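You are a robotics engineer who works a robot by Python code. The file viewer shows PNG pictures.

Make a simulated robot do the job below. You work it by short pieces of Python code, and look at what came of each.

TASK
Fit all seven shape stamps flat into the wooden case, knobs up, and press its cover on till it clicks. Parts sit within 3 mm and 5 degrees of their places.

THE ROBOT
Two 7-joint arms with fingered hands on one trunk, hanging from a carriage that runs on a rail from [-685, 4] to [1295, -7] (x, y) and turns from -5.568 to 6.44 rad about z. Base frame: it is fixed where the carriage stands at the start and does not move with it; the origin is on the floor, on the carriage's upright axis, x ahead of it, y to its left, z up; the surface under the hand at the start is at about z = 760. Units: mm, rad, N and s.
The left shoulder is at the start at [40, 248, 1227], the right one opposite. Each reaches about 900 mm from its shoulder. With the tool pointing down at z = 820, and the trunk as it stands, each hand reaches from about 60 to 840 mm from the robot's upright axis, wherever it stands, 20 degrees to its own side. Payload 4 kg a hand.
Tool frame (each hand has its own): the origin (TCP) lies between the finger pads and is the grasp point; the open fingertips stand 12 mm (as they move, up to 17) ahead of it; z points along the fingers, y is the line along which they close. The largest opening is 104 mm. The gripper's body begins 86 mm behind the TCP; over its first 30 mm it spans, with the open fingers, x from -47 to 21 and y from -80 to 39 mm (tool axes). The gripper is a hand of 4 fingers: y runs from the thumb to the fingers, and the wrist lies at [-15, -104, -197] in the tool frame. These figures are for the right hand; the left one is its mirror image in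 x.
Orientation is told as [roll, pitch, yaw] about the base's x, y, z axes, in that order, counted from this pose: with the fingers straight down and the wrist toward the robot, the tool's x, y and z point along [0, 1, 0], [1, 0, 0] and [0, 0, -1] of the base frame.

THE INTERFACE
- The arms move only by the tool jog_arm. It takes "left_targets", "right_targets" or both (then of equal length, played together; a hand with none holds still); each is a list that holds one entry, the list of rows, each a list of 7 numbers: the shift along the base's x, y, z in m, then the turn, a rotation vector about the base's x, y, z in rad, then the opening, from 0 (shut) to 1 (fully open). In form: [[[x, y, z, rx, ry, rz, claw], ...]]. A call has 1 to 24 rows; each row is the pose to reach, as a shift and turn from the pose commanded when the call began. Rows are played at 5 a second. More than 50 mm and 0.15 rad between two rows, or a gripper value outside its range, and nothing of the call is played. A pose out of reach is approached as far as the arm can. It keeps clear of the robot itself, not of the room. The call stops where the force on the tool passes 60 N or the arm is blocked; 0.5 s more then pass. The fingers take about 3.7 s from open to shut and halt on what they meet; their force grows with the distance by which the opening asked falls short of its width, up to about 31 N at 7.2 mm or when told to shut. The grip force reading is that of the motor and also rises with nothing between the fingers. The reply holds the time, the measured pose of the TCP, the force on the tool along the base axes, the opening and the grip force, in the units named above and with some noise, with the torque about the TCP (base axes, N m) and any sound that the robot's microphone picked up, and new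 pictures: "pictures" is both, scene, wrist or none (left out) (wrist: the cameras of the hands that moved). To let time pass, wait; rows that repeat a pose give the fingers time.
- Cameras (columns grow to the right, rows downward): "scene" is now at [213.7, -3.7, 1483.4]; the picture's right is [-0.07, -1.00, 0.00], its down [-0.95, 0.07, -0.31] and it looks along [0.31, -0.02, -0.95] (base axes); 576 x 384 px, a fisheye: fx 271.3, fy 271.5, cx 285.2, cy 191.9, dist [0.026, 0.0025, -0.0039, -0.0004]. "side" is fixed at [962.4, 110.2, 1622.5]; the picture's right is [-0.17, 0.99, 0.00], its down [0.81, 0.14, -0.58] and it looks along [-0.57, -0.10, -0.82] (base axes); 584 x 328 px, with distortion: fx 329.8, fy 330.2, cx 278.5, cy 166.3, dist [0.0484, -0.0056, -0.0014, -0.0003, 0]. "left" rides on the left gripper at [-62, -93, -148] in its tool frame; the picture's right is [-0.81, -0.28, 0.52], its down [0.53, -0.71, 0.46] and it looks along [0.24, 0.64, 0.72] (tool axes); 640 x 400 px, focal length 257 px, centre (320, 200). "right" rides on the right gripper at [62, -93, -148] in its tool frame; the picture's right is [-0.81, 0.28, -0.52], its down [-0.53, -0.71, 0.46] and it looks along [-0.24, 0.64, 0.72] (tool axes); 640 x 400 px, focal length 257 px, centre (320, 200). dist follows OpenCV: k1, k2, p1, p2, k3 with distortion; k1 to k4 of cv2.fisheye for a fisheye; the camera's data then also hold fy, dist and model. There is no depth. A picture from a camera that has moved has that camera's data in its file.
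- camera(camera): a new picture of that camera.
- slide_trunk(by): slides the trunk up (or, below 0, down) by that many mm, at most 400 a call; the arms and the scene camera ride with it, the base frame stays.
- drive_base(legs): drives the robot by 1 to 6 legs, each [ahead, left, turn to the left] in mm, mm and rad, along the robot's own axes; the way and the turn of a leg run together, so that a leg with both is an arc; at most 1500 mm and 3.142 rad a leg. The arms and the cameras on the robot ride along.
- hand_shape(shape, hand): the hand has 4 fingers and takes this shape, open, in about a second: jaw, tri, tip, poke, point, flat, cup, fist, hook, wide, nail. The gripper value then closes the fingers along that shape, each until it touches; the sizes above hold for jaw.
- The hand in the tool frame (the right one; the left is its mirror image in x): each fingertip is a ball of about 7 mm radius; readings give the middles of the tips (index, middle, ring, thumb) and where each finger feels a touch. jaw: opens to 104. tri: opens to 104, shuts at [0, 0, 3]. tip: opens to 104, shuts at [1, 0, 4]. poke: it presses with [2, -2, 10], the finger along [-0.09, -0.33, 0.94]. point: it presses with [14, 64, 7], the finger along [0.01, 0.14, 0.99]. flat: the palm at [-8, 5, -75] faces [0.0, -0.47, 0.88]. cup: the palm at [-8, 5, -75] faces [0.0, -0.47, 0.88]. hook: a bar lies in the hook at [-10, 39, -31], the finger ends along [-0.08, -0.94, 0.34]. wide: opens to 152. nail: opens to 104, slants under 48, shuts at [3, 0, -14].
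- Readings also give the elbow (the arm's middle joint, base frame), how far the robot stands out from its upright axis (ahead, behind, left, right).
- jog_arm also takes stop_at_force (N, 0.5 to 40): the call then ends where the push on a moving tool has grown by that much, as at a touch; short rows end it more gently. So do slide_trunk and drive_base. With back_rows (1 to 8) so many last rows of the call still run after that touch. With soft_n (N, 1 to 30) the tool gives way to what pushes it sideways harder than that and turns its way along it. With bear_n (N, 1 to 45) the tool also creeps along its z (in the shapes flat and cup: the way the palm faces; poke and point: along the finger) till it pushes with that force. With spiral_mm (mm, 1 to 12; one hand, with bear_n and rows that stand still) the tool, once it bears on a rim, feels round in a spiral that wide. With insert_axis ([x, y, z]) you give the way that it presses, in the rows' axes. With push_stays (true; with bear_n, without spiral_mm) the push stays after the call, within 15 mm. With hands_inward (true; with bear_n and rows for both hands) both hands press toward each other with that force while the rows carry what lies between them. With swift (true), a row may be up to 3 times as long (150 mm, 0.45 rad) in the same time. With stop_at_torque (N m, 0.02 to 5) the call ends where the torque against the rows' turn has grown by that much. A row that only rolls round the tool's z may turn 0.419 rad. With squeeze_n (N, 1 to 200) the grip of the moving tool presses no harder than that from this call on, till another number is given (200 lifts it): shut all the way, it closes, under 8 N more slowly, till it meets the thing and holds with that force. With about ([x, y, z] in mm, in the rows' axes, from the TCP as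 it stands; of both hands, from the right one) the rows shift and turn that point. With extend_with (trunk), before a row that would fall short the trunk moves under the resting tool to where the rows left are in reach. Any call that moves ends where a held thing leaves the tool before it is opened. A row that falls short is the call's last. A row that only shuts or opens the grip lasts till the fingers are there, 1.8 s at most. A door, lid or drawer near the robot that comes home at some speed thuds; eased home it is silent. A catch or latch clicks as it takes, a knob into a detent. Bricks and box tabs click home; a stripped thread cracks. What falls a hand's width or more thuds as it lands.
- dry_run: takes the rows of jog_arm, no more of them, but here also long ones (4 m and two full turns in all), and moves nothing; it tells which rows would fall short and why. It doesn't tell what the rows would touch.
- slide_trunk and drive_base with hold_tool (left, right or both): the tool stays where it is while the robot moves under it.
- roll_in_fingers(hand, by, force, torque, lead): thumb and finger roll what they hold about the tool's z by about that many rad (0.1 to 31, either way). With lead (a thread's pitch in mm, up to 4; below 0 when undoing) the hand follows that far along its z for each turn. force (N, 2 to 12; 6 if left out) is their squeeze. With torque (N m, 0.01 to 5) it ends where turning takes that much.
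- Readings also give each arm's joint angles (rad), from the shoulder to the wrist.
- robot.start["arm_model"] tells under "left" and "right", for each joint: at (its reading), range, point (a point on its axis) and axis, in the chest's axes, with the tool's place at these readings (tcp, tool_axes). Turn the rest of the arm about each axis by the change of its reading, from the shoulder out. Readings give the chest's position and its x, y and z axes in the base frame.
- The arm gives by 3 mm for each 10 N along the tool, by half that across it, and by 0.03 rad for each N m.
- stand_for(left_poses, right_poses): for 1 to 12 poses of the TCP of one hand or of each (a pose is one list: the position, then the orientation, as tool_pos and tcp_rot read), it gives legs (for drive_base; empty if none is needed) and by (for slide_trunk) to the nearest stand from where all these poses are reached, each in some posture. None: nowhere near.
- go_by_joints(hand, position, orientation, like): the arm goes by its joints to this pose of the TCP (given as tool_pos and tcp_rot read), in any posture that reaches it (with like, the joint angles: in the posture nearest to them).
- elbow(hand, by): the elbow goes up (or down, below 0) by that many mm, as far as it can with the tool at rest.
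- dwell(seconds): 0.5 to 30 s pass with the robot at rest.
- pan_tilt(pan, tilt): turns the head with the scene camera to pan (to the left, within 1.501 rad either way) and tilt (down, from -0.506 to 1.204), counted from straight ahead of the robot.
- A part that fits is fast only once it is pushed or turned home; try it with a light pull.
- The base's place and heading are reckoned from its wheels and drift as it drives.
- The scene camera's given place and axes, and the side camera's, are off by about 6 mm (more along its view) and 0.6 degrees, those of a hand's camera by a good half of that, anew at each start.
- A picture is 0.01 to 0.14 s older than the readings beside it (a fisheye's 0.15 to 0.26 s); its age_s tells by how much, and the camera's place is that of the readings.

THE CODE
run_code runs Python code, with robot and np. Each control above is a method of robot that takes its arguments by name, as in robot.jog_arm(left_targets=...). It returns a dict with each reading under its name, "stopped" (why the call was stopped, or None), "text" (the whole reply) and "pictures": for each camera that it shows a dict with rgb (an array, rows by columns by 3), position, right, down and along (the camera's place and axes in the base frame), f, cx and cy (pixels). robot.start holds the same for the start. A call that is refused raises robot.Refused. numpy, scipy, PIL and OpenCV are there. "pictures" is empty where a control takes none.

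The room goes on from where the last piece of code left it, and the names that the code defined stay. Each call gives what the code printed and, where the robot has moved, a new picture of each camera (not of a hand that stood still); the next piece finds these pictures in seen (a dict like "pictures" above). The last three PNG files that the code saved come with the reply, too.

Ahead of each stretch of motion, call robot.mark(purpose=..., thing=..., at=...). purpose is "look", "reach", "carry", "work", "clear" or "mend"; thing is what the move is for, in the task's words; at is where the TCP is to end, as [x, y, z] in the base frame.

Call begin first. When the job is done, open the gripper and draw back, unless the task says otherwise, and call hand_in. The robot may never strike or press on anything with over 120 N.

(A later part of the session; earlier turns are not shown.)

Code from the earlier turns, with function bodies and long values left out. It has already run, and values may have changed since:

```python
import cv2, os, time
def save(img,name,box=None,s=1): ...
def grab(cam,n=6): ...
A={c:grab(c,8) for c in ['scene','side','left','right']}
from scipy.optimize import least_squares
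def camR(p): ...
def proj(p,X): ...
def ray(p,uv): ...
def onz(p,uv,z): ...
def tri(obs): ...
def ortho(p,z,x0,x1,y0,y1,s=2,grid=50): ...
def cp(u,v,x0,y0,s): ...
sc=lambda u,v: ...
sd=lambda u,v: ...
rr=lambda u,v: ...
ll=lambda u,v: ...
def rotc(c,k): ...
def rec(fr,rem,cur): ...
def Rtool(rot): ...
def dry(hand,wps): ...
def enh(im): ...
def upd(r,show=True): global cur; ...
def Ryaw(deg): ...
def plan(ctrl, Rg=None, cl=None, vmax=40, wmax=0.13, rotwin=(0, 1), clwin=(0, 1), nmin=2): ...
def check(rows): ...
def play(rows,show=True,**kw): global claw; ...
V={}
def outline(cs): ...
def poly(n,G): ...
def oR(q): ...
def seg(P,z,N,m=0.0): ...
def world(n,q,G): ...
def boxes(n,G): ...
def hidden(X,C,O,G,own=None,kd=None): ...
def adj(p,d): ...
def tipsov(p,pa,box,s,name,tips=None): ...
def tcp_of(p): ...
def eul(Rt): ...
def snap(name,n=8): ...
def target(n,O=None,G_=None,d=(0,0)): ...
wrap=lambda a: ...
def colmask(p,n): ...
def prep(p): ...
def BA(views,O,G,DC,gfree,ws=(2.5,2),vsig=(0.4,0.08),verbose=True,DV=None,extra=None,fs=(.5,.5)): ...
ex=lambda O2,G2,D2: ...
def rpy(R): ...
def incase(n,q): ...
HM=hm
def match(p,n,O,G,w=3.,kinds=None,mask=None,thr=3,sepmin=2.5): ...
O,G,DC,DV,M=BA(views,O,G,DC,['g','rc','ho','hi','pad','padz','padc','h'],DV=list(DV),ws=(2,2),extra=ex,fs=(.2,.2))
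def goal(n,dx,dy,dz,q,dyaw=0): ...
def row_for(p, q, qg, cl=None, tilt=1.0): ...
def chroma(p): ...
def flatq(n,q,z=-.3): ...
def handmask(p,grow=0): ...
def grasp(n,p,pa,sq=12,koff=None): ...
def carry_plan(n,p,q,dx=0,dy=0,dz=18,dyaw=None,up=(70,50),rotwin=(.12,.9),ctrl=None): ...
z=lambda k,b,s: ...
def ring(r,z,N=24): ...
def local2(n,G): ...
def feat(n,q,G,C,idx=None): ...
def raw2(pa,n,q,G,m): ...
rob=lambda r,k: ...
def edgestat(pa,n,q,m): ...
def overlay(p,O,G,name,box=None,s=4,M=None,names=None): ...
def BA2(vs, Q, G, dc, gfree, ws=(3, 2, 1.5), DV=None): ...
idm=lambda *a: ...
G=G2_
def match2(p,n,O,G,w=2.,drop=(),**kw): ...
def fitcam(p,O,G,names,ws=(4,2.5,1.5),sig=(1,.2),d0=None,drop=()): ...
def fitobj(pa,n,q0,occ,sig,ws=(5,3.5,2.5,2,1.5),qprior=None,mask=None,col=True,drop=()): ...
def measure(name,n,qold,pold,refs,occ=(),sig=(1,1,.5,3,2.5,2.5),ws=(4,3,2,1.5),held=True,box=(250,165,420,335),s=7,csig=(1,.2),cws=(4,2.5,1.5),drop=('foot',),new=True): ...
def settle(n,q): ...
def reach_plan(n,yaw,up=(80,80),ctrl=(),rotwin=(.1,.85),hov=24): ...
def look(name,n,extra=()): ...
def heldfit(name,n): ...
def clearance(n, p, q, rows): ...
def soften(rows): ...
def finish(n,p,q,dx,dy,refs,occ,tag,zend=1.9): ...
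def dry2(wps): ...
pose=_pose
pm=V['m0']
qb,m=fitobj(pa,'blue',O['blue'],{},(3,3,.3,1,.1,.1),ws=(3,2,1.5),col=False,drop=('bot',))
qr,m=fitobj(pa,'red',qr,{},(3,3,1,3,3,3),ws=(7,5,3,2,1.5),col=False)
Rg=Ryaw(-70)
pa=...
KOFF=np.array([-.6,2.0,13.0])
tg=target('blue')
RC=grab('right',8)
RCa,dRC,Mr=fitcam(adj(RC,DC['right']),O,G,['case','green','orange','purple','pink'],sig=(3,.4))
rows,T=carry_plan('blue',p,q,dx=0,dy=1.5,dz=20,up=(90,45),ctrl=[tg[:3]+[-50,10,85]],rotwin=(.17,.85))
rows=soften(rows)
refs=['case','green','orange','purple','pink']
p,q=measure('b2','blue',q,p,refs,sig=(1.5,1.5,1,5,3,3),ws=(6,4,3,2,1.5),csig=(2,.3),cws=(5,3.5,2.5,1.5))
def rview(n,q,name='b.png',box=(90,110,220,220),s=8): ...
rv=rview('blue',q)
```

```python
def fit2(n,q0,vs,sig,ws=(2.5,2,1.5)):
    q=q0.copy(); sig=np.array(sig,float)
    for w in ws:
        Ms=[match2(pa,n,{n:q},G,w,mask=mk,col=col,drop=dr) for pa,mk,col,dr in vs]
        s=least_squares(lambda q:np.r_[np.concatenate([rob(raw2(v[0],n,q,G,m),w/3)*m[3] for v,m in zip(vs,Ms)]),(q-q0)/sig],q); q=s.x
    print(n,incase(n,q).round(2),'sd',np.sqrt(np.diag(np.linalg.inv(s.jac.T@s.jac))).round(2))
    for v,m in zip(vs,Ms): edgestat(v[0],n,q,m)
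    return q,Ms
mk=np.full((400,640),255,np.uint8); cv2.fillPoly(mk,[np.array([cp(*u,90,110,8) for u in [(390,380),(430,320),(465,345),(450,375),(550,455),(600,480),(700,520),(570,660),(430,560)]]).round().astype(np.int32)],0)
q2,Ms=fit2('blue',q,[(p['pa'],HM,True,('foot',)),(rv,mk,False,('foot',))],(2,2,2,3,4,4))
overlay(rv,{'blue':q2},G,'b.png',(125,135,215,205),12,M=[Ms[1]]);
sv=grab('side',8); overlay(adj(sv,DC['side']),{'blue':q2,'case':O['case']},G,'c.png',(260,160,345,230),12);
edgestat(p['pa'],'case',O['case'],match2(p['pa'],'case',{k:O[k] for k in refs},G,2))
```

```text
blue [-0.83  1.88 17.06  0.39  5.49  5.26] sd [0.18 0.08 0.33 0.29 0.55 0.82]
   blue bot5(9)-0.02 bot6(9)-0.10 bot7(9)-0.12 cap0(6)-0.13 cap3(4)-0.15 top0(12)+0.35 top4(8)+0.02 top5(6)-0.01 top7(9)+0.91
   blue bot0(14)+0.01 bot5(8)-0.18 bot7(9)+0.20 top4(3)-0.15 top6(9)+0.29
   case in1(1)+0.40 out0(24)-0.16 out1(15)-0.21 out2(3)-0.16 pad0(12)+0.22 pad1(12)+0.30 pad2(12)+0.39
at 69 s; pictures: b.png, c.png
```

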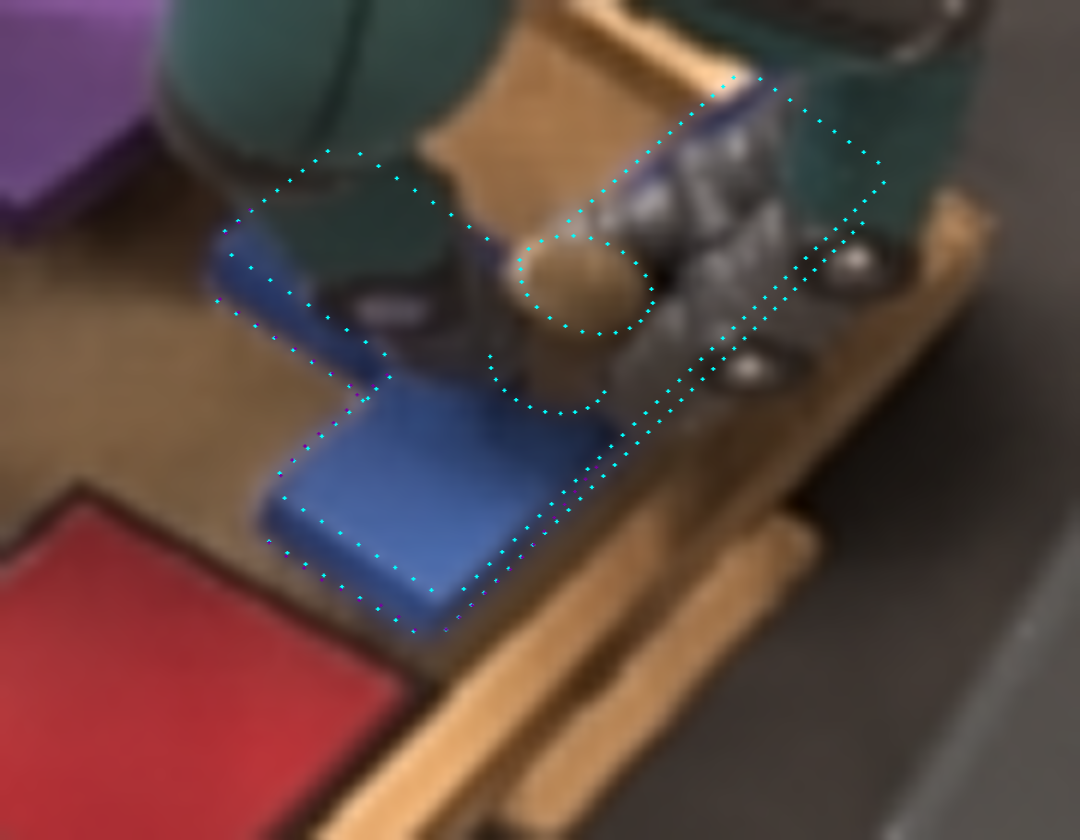

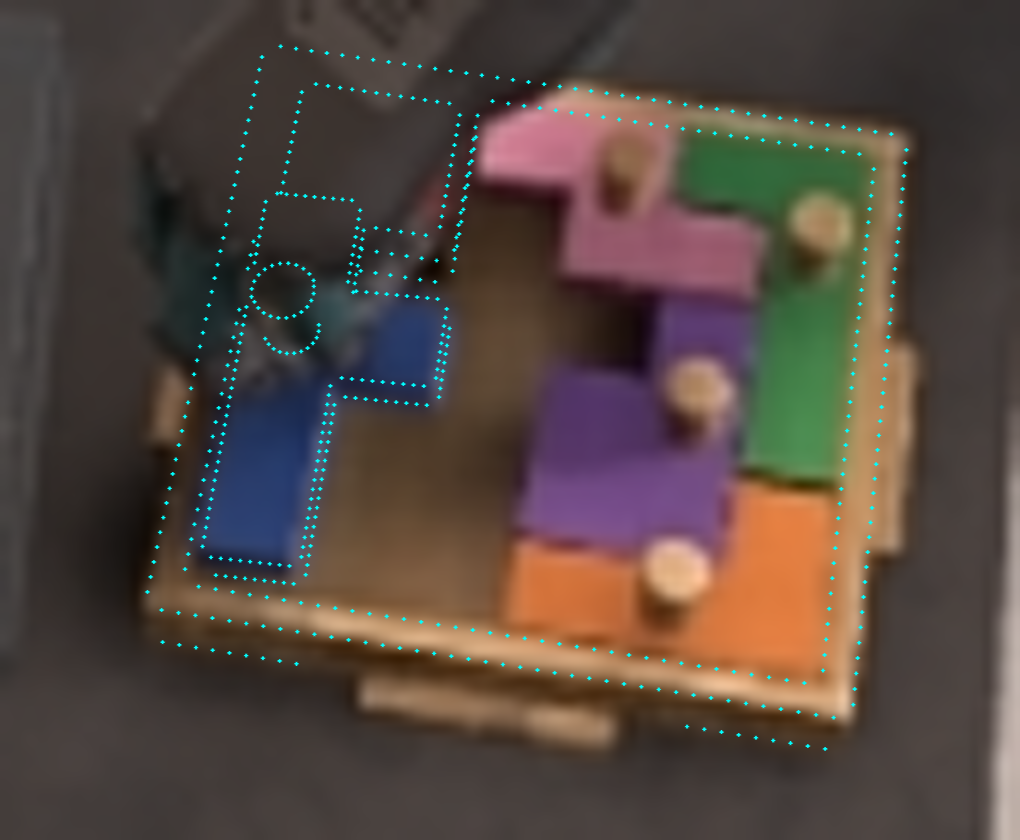

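```python
q=.35*q+.65*q2
rows=[row_for(p,q,goal('blue',0,1.,z,q),tilt=1) for z in (16.5,14,11.5,9,6)]
if check(rows):
    play(rows,stop_at_force=3.5)
    p,q=measure('b3','blue',q,p,refs,occ=['case'],csig=(2,.3))
    rv=rview('blue',q)
```

```text
DRY: every row is in reach
time_s: 71.6
left_tool_pos: [456.6, 39.0, 808.7]
left_tcp_rot: [-0.017, -0.113, -0.727]
left_wrist_force: [0.3, 0.3, 0.9]
left_wrist_torque: [0.01, 0.02, 0.01]
left_opening: 8.3
left_gripper_force: 8.4
left_shape: tri
left_fingertips: [[-9.1, 10.7, 3.7], [8.9, 8.8, 2.9], [25.3, -3.0, -65.3], [-0.4, -9.6, 2.5]]
left_touch: [[-6.0, 7.3, 3.5], [4.9, 6.2, 2.4], -, [-1.7, -5.3, 3.0]]
left_joint angles: [0.874, 0.394, -1.112, 1.243, 0.953, -0.735, -0.012]
left_elbow: [95.6, 346.7, 1040.1]
left joints allow a turn about the tool's z of: [1.047, -2.094]
robot x, y, heading: [-190.0, 4.8, 0.007]
stands out: [696.0, 94.0, 430.0, 324.0]
chest position: [-190.1, 0.0, 1229.5]
b3 tcp [457.42  38.51 808.82] rot [ -1.06  -6.45 -41.63]
cam [-0.13 -0.27 -0.86 -0.09  0.18 -0.12] [('case', 95, 0.27), ('orange', 55, 0.17), ('purple', 59, 0.25), ('pink', 33, 0.17)]
predicted [ 0.11  0.9   7.87 -0.19 -0.37  0.23]
blue [457.68  35.99 796.78  -1.76  -1.75  -1.26] sd [0.35 0.08 0.4  0.53 0.64 0.9 ]
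   blue bot5(9)+0.05 bot6(8)-1.17 cap0(6)-0.02 cap3(6)-0.08 top4(8)+0.01 top5(6)-0.25 top7(9)+0.44
in tool [-0.82  1.29 12.59] IN CASE [ 0.09  0.93  7.97 -1.35 -1.75 -1.26]
at 72 s; pictures: scene, left, side, a.png, b.png
```

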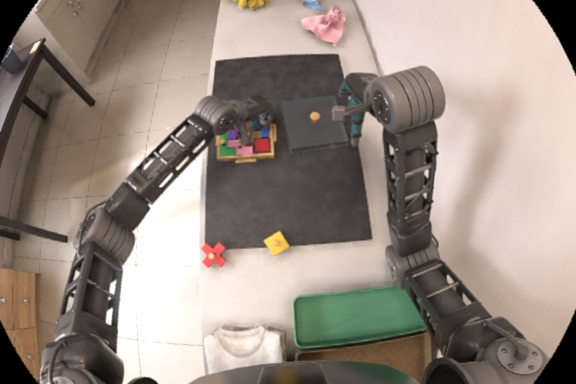

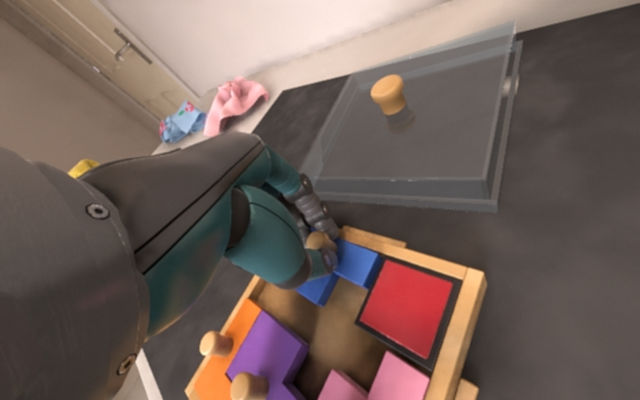

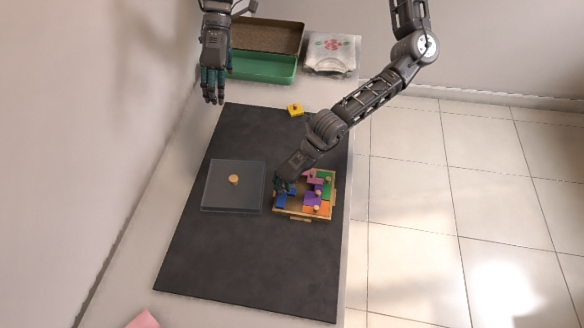

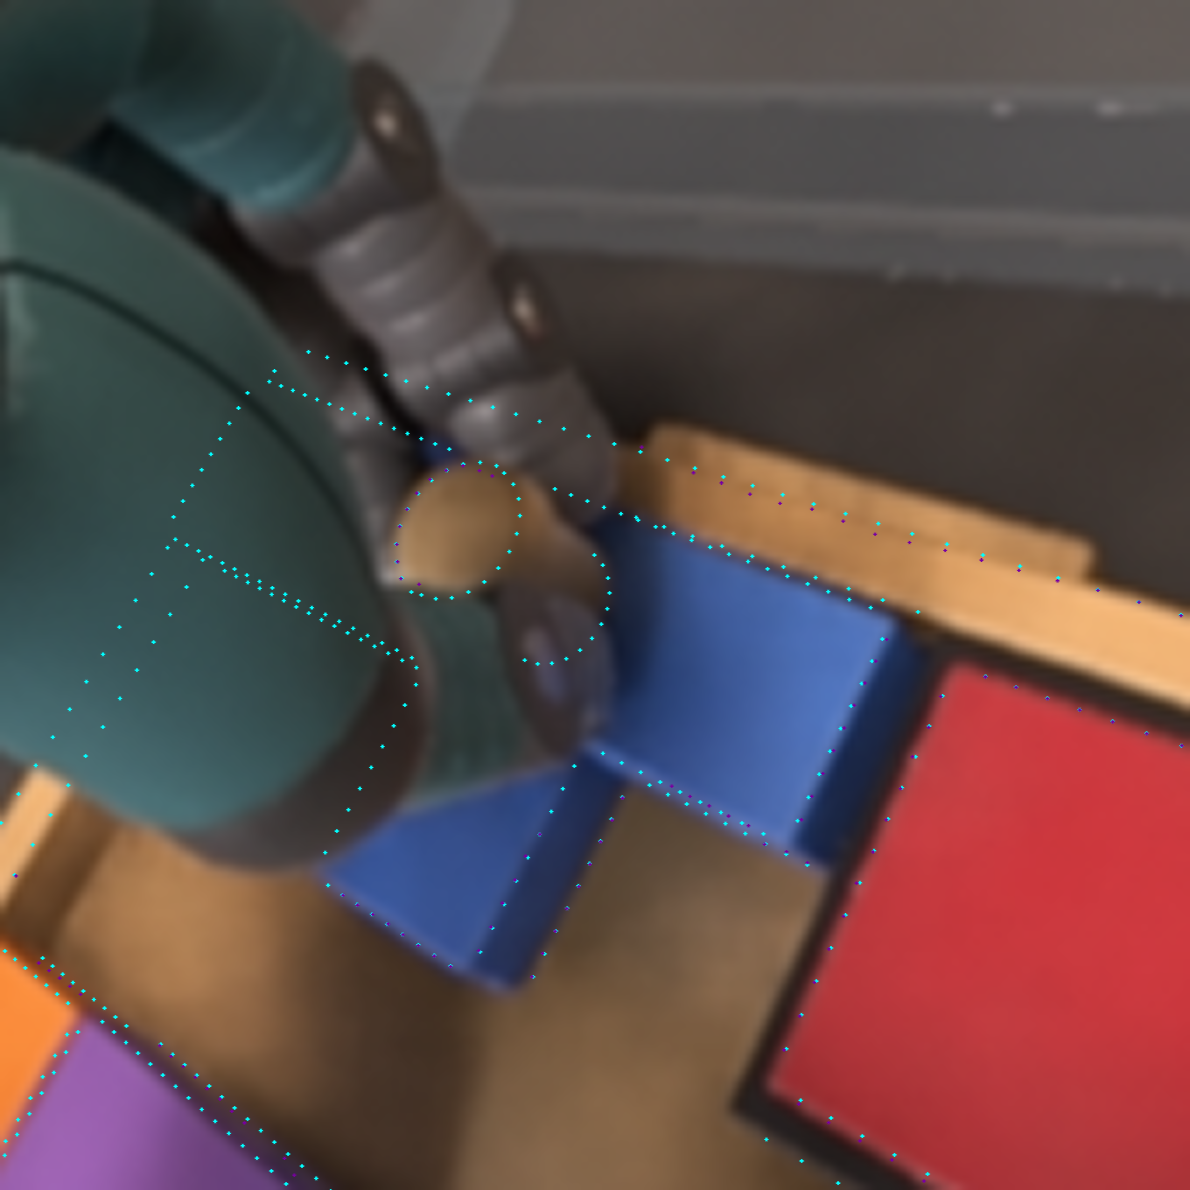

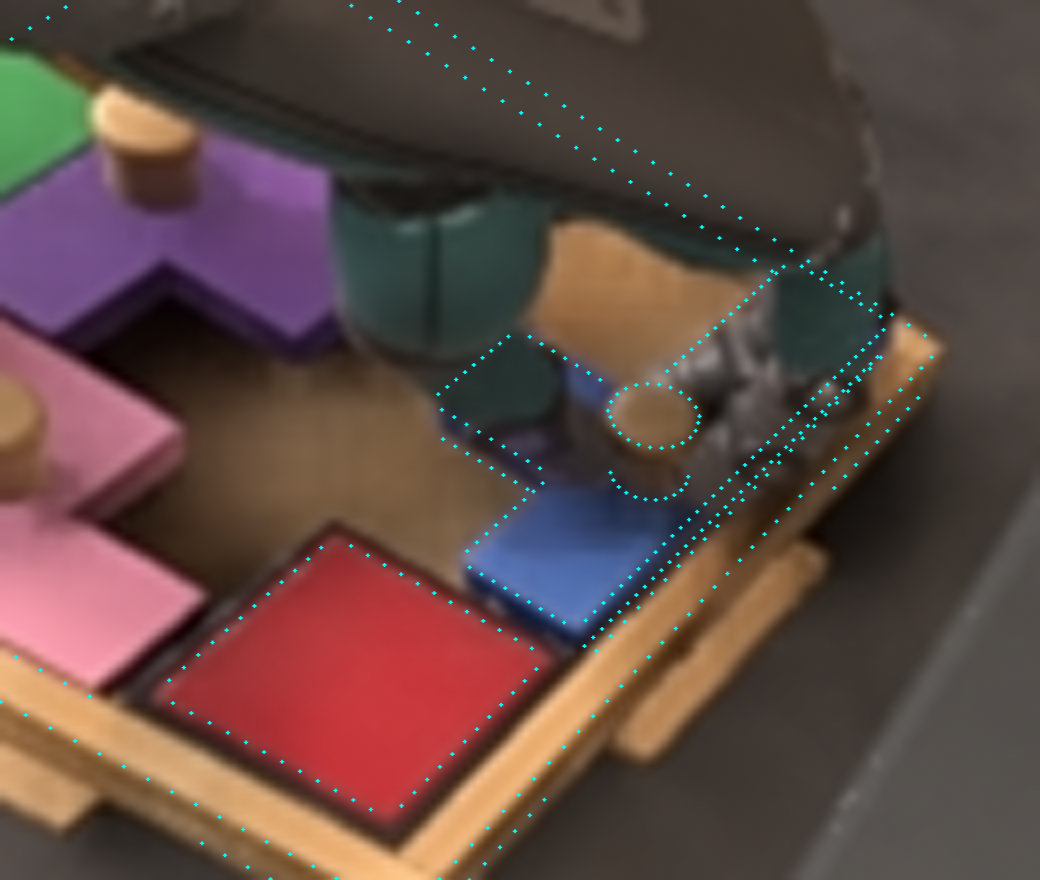

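```python
q[3]+=.5
rows=[row_for(p,q,goal('blue',x,y,z,q),tilt=0) for x,y,z in [(0,.9,6.3),(0,.5,4.7),(.1,-.3,3.6)]]
play(rows,stop_at_force=3.5)
p,q=measure('b3b','blue',q,p,refs,occ=['case'],csig=(2,.3))
rv=rview('blue',q); sv=grab('side',8); overlay(adj(sv,DC['side']),{'blue':q,'case':O['case']},G,'c.png',(260,160,345,230),10);
```

```text
time_s: 72.5
left_tool_pos: [456.5, 39.2, 804.4]
left_tcp_rot: [-0.016, -0.112, -0.712]
left_wrist_force: [-0.6, 1.3, 0.8]
left_wrist_torque: [0.06, 0.03, -0.01]
left_opening: 5.3
left_gripper_force: 8.6
left_shape: tri
left_fingertips: [[-9.1, 10.7, 3.7], [7.7, 9.6, 3.7], [25.3, -3.0, -65.3], [0.2, -10.5, 2.3]]
left_touch: [[-5.6, 7.6, 3.1], [4.6, 6.1, 3.3], -, [-1.9, -7.7, 5.8]]
left_joint angles: [0.867, 0.387, -1.112, 1.234, 0.93, -0.728, 0.009]
left_elbow: [94.2, 346.1, 1036.3]
left joints allow a turn about the tool's z of: [1.047, -2.094]
robot x, y, heading: [-190.0, 4.8, 0.007]
stands out: [696.0, 94.0, 428.0, 324.0]
chest position: [-189.8, 0.2, 1229.5]
b3b tcp [455.63  38.18 804.58] rot [ -0.97  -6.43 -40.81]
cam [-1.23 -0.92  1.27 -0.08  0.1  -0.08] [('case', 97, 0.24), ('orange', 57, 0.2), ('purple', 61, 0.19), ('pink', 38, 0.19)]
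predicted [ 0.91  0.07  3.43  0.   -1.63 -1.41]
blue [457.42  35.4  792.1   -1.1   -2.26   0.05] sd [0.34 0.08 0.37 0.52 0.59 0.84]
   blue bot5(9)+0.11 bot6(8)-0.18 cap0(5)-0.10 cap3(6)-0.02 top4(8)+0.04 top5(7)-0.58 top7(9)+0.12
in tool [-1.32  0.29 12.62] IN CASE [-0.17  0.33  3.29 -0.69 -2.26  0.05]
at 72 s; pictures: scene, left, side, a.png, b.png, c.png
```

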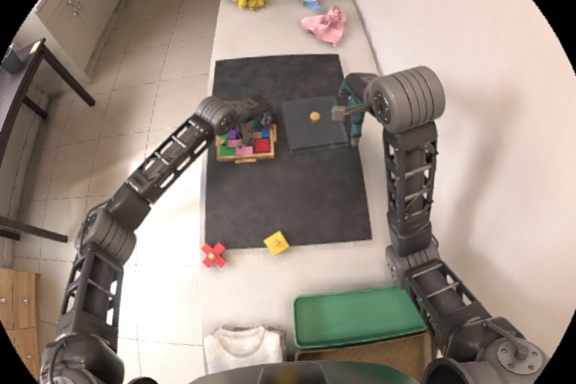

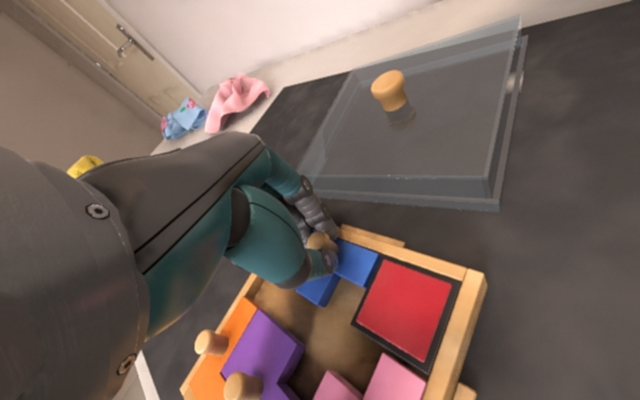

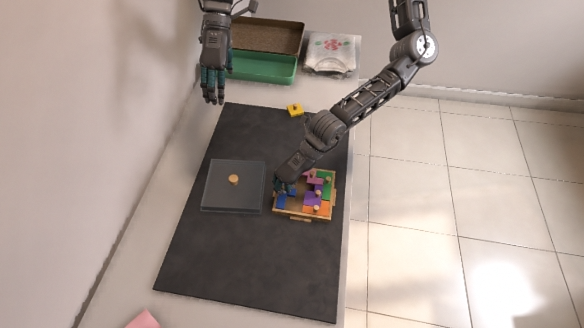

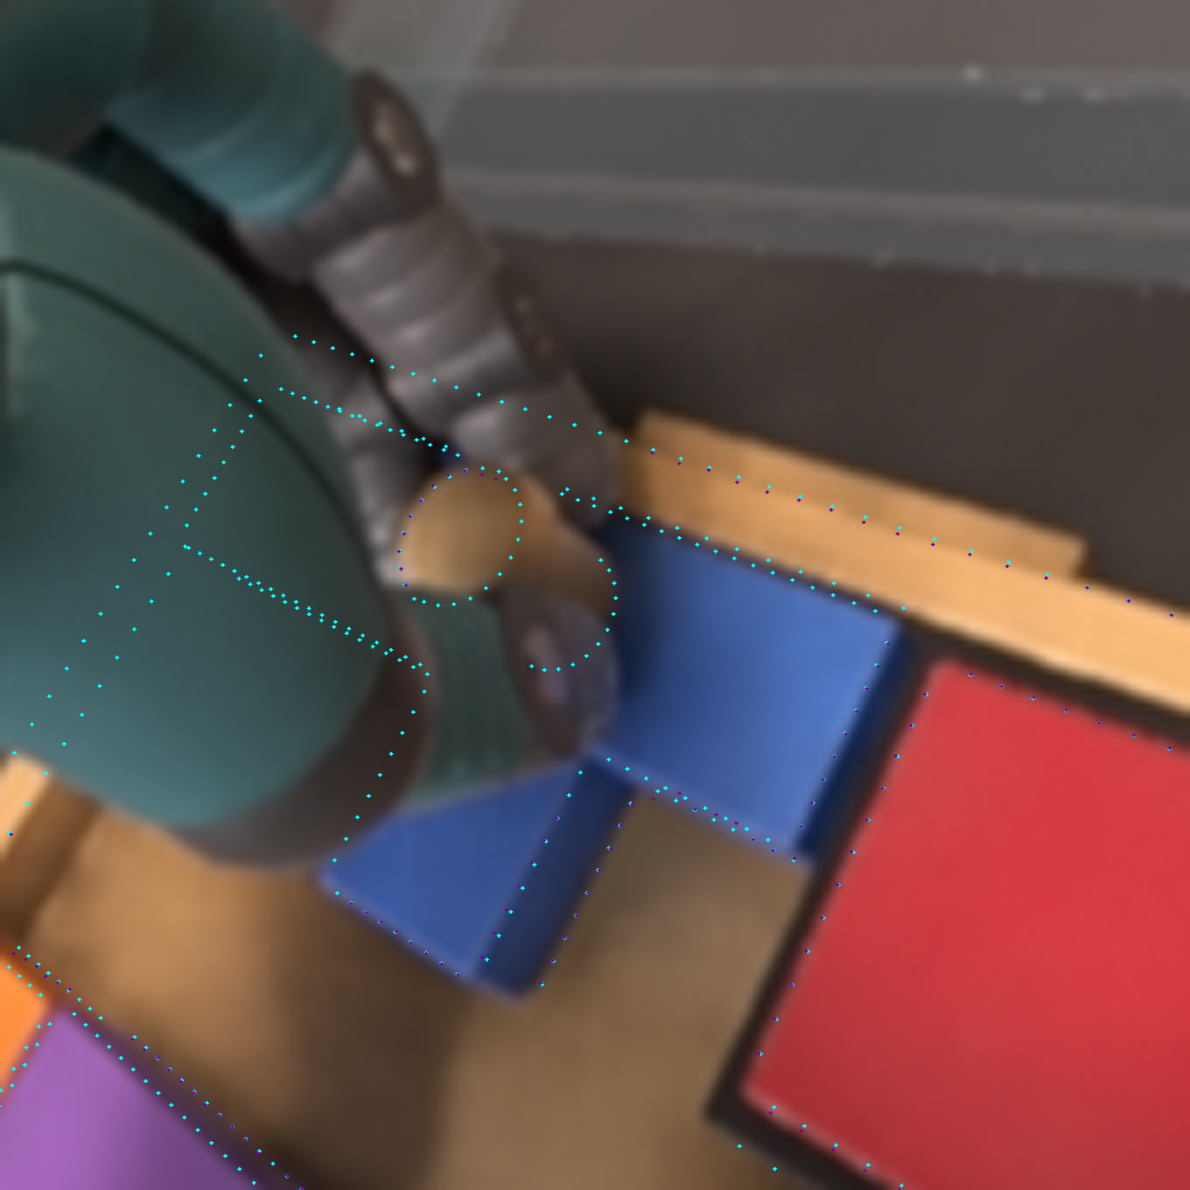

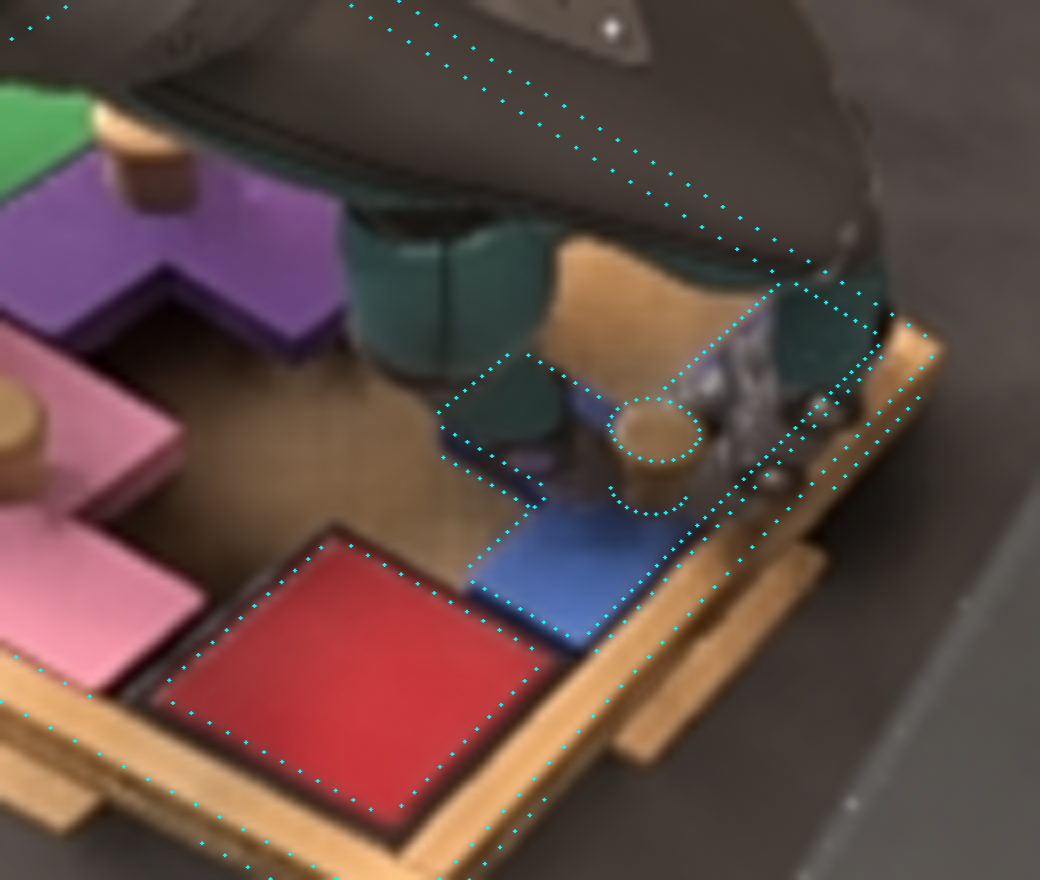

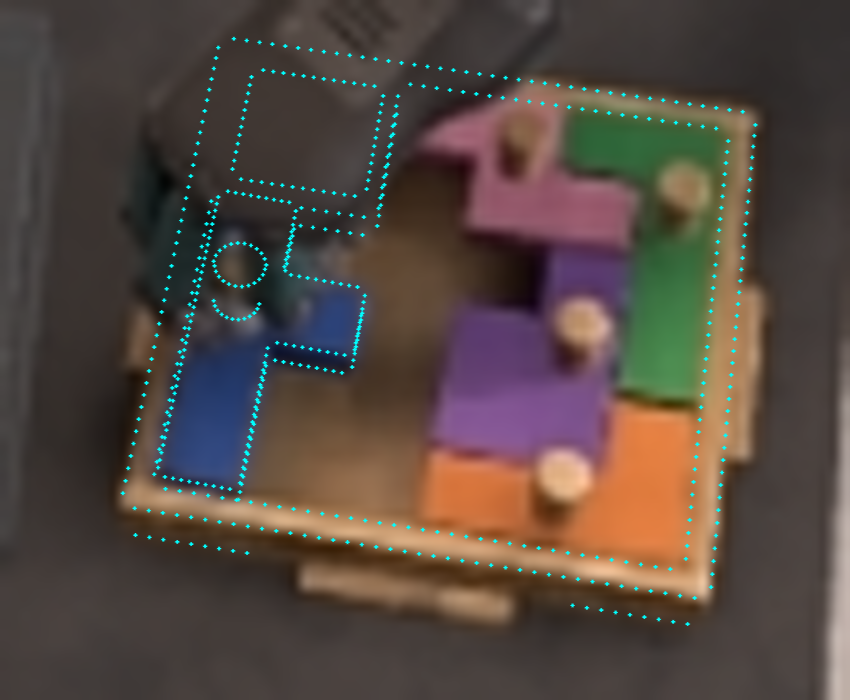

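```python
p,q=finish('blue',p,q,.2,-.7,refs,['case'],'b',zend=2.1)
rv=rview('blue',q)
```

```text
time_s: 73.4
left_tool_pos: [456.5, 37.6, 804.2]
left_tcp_rot: [-0.017, -0.109, -0.703]
left_wrist_force: [-0.5, 2.4, 2.2]
left_wrist_torque: [0.07, 0.09, 0.02]
left_opening: 6.4
left_gripper_force: 12.5
left_shape: tri
left_fingertips: [[-9.0, 10.2, 4.5], [9.3, 9.0, 4.5], [25.3, -3.0, -65.3], [0.0, -8.4, 1.6]]
left_touch: [[-5.8, 7.6, 4.2], [4.9, 5.8, 4.2], -, [-0.9, -7.5, 4.7]]
left_joint angles: [0.867, 0.384, -1.112, 1.232, 0.916, -0.731, 0.026]
left_elbow: [96.4, 342.7, 1035.5]
left joints allow a turn about the tool's z of: [1.047, -2.094]
robot x, y, heading: [-190.0, 4.8, 0.007]
stands out: [696.0, 94.0, 427.0, 324.0]
chest position: [-189.9, 0.2, 1229.5]
b4 tcp [457.94  36.98 804.05] rot [ -0.92  -6.24 -40.34]
cam [ 0.03 -0.17 -0.45 -0.12  0.11 -0.1 ] [('case', 95, 0.23), ('orange', 57, 0.19), ('purple', 56, 0.25), ('pink', 37, 0.19)]
predicted [-0.11 -0.2   2.73 -0.19 -2.08  0.18]
blue [457.68  34.8  791.63  -0.34  -0.45   1.1 ] sd [0.35 0.08 0.37 0.56 0.67 0.88]
   blue bot5(9)+0.04 bot6(8)-0.35 cap0(6)-0.04 cap3(6)-0.26 top4(8)+0.04 top5(7)-0.49 top7(9)+0.13
in tool [-1.24  0.49 12.56] IN CASE [ 0.1  -0.26  2.82  0.07 -0.45  1.1 ]
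opened 28.3 [0.9, -0.6, 0.2]
b5 tcp [457.17  36.02 803.34] rot [ -1.06  -6.25 -40.32]
cam [-0.03  0.22  0.26 -0.02  0.03 -0.07] [('case', 97, 0.21), ('orange', 57, 0.17), ('purple', 56, 0.17), ('pink', 33, 0.25)]
predicted [ 0.1  -0.26  2.08  0.07  0.    0.  ]
blue [457.84  34.43 791.48   0.48  -0.02   0.01] sd [0.37 0.13 0.46 0.3  0.1  0.1 ]
   blue bot5(4)+0.12 bot6(5)+0.07 foot1(6)-0.08 foot2(5)-0.24 top0(14)+0.08 top4(5)+0.72 top5(3)-0.69 top7(9)-0.32
in tool [-0.68  0.34 11.61] IN CASE [ 0.27 -0.63  2.67  0.89 -0.02  0.01]
at 75 s; pictures: scene, left, side, a.png, b.png
```

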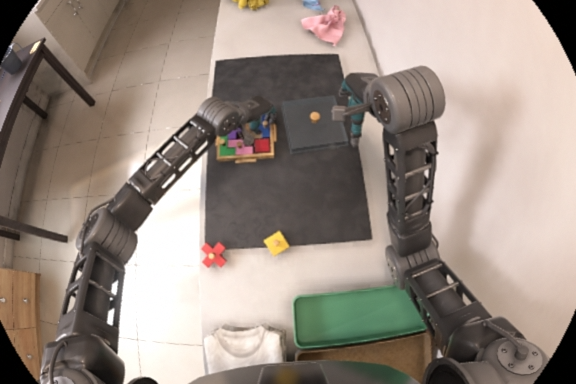

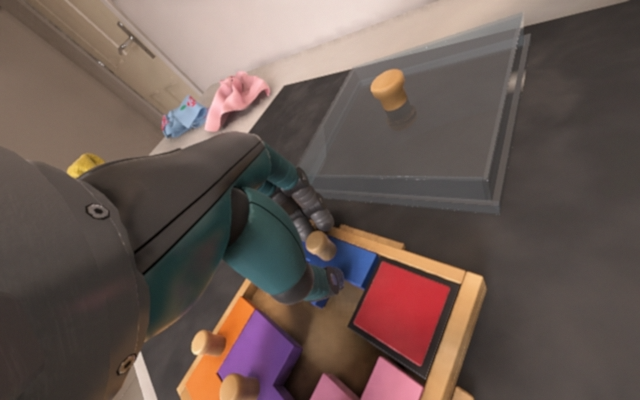

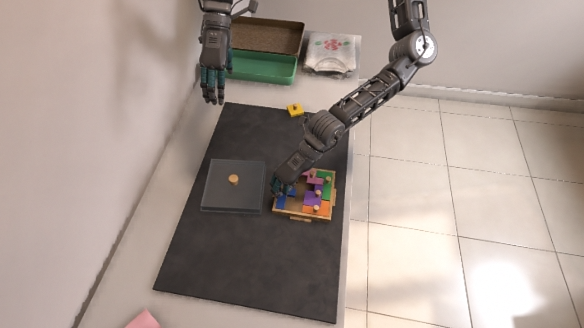

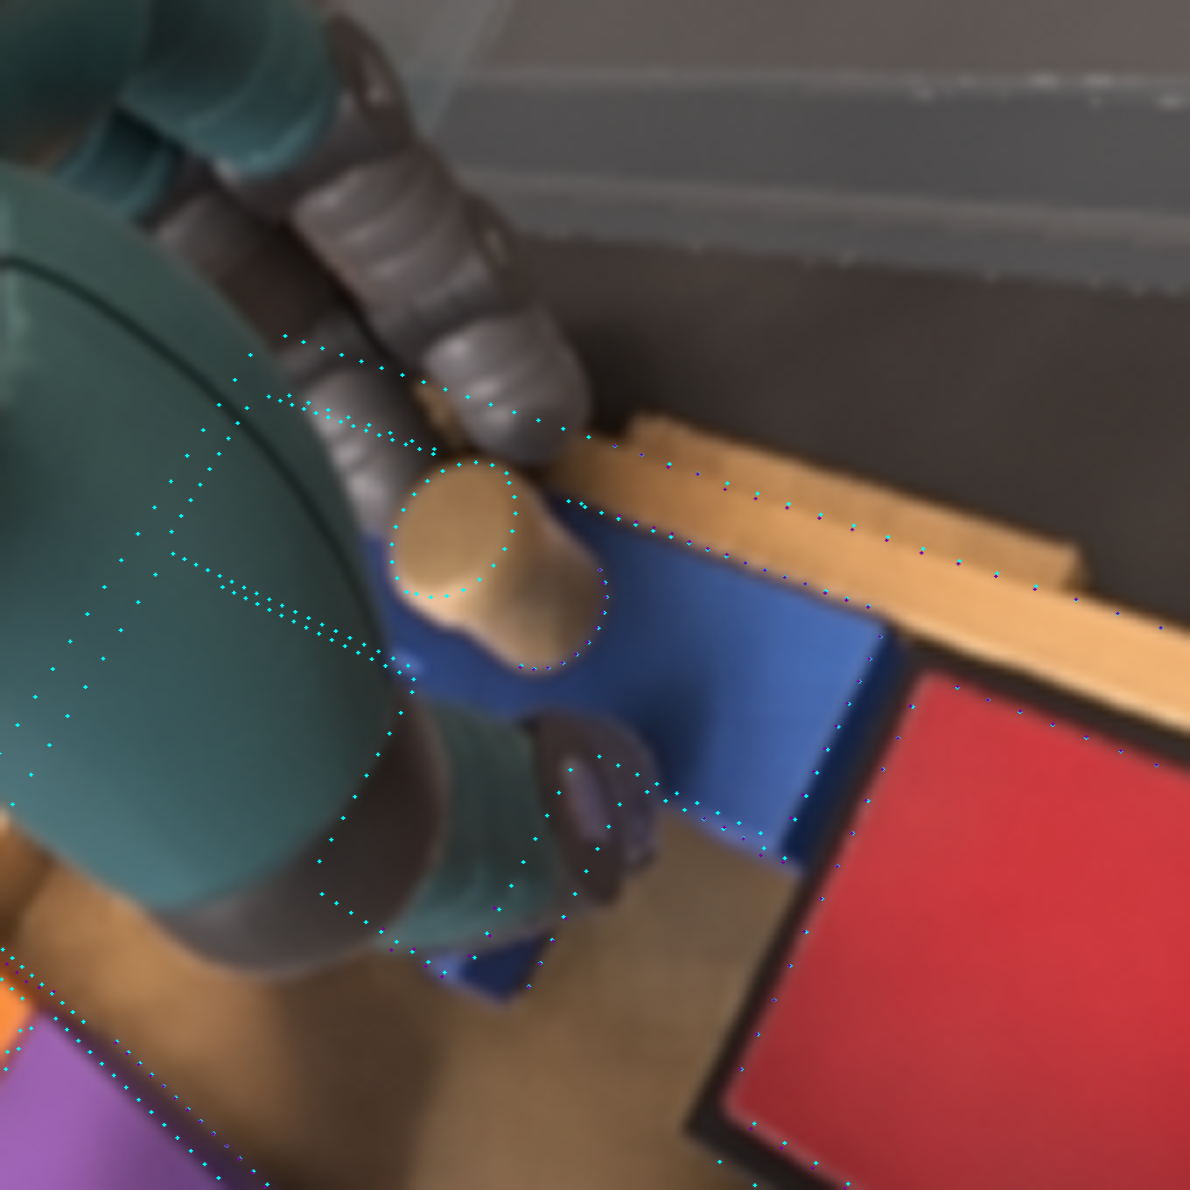

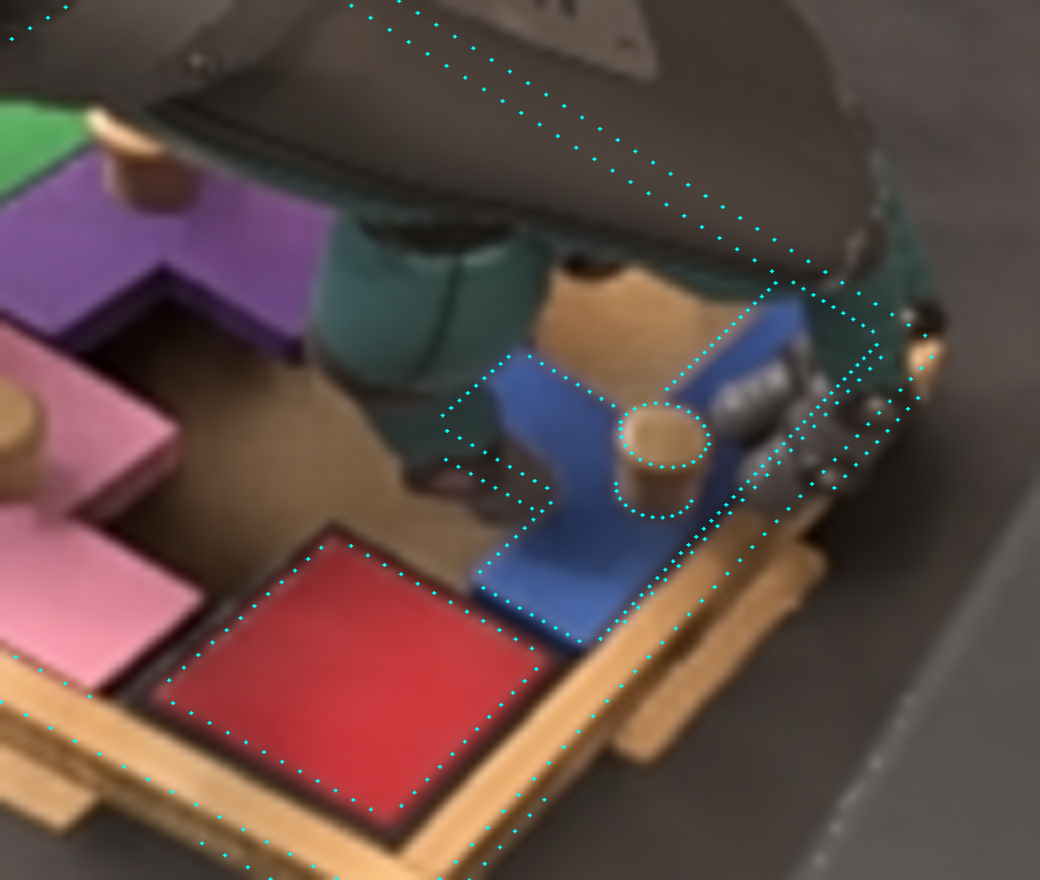

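```python
KOFF=np.array([-.6,1.8,13.0])
rows,T,ok=reach_plan('yellow',-10,up=(75,75))
if ok:
    robot.mark(purpose='reach',thing='yellow square stamp',at=[float(x) for x in T])
    play(rows); p,pa=look('y0','yellow')
    def survey(names,name='b.png'):
        r=grab('right',10); prep(r); r['mask']=A['right']['mask']; ra,d,Mr=fitcam(adj(r,DC['right']),O,G,['case']+names,sig=(3,.4),d0=dRC,ws=(2.5,1.5))
        out={}
        for n in names:
            out[n],m=fitobj(ra,n,O[n],{k:O[k] for k in ['case']+names if k!=n},(1,1,.01,1.5,.01,.01),ws=(2,1.5),col=False); print('   in case',incase(n,out[n]).round(2))
        overlay(ra,{'case':O['case'],**out},G,name,(0,85,220,235),6); return ra,out
    ra,out=survey(['green','orange','purple','pink','blue'])
```

```text
to [111.5  22.8 796.1] 12 0.072
[[457.0, 36.0, 817.0], [451.0, 36.0, 842.0], [418.0, 35.0, 862.0], [379.0, 33.0, 867.0], [339.0, 31.0, 868.0], [299.0, 30.0, 867.0], [259.0, 28.0, 864.0], [220.0, 27.0, 859.0], [180.0, 25.0, 853.0], [142.0, 24.0, 843.0], [118.0, 23.0, 831.0], [112.0, 23.0, 820.0]]
DRY: every row is in reach
time_s: 78.0
left_tool_pos: [109.0, 24.7, 819.5]
left_tcp_rot: [-0.002, -0.003, -0.173]
left_wrist_force: [-0.1, -0.8, 0.1]
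left_wrist_torque: [-0.04, -0.01, 0.0]
left_opening: 32.7
left_gripper_force: 0.0
left_shape: tri
left_fingertips: [[-9.2, 24.3, 3.7], [7.9, 24.5, 4.0], [25.1, -6.7, -56.0], [0.3, -24.5, 2.8]]
left_joint angles: [0.405, 0.586, -1.367, 2.323, -0.103, -1.6, 1.246]
left_elbow: [-30.7, 404.6, 968.4]
left joints allow a turn about the tool's z of: [4.887, -1.047]
robot x, y, heading: [-190.0, 4.8, 0.007]
stands out: [586.0, 94.0, 472.0, 324.0]
chest position: [-190.0, 0.0, 1229.7]
y0 tcp [108.95  23.51 820.21] rot [ 0.01 -0.3  -9.92]
cam [-0.99 -0.12  2.57  0.04 -0.06 -0.02] [('yellow', 80, 0.16)]
knob in tool [-2.26  2.27 35.82]
cam [-0.33 -0.99  0.65 -0.16 -0.12  0.07] [('case', 94, 0.11), ('green', 52, 0.2), ('orange', 68, 0.13), ('purple', 54, 0.14), ('pink', 46, 0.11), ('blue', 80, 0.33)]
green [407.35 161.28 790.89 -90.67  -0.    -0.  ] sd [0.18 0.12 0.01 0.3  0.01 0.01]
   green cap0(2)-0.42 cap1(4)+0.14 cap2(4)+0.01 foot0(4)-0.09 foot2(2)-0.81 foot3(6)-0.33 top5(29)-0.12
   in case [-1.14  0.85  2.08 -0.26 -0.   -0.  ]
orange [509.23 135.15 790.89 179.35  -0.    -0.  ] sd [0.16 0.14 0.01 0.45 0.01 0.01]
   orange bot4(8)+0.35 cap1(3)-0.10 cap2(5)+0.04 cap3(3)-0.09 foot0(6)-0.12 foot1(3)-0.12 foot3(3)-0.43 top0(18)+0.04 top5(19)-0.02
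   in case [ 0.93  0.46  2.08 -0.24 -0.   -0.  ]
purple [459.57 135.69 790.89 -91.71  -0.     0.  ] sd [0.2  0.16 0.01 0.65 0.01 0.01]
   purple bot1(7)+0.30 bot2(9)+0.07 bot3(19)+0.20 cap0(3)-0.56 cap1(3)+0.09 cap2(2)-0.08 foot0(3)-0.15 foot2(2)-0.64 foot3(6)-0.04
   in case [ 1.27  0.64  2.08 -1.3  -0.    0.  ]
pink [395.49 111.8  790.89  88.11  -0.     0.  ] sd [0.13 0.14 0.01 0.49 0.01 0.01]
   pink bot1(8)+0.32 cap0(3)+0.12 cap2(2)+0.21 cap3(6)-0.15 foot0(2)-0.08 foot1(6)-0.02 foot2(4)-0.10 top0(9)-0.02 top2(7)-0.06
   in case [-0.14  1.29  2.08 -1.48 -0.    0.  ]
blue [457.84  34.38 790.89  -1.21  -0.    -0.  ] sd [0.14 0.1  0.01 0.24 0.01 0.01]
   blue bot5(8)+0.06 cap0(6)+0.02 cap1(2)-0.03 cap3(4)-0.28 foot1(4)+0.13 foot2(6)-0.08 foot3(2)-0.17 top1(7)-0.02 top2(14)-0.09 top3(8)+0.10 top4(9)-0.02 top6(9)+0.01
   in case [ 0.27 -0.68  2.08 -0.8  -0.   -0.  ]
at 78 s; pictures: scene, left, side, a.png, b.png
```

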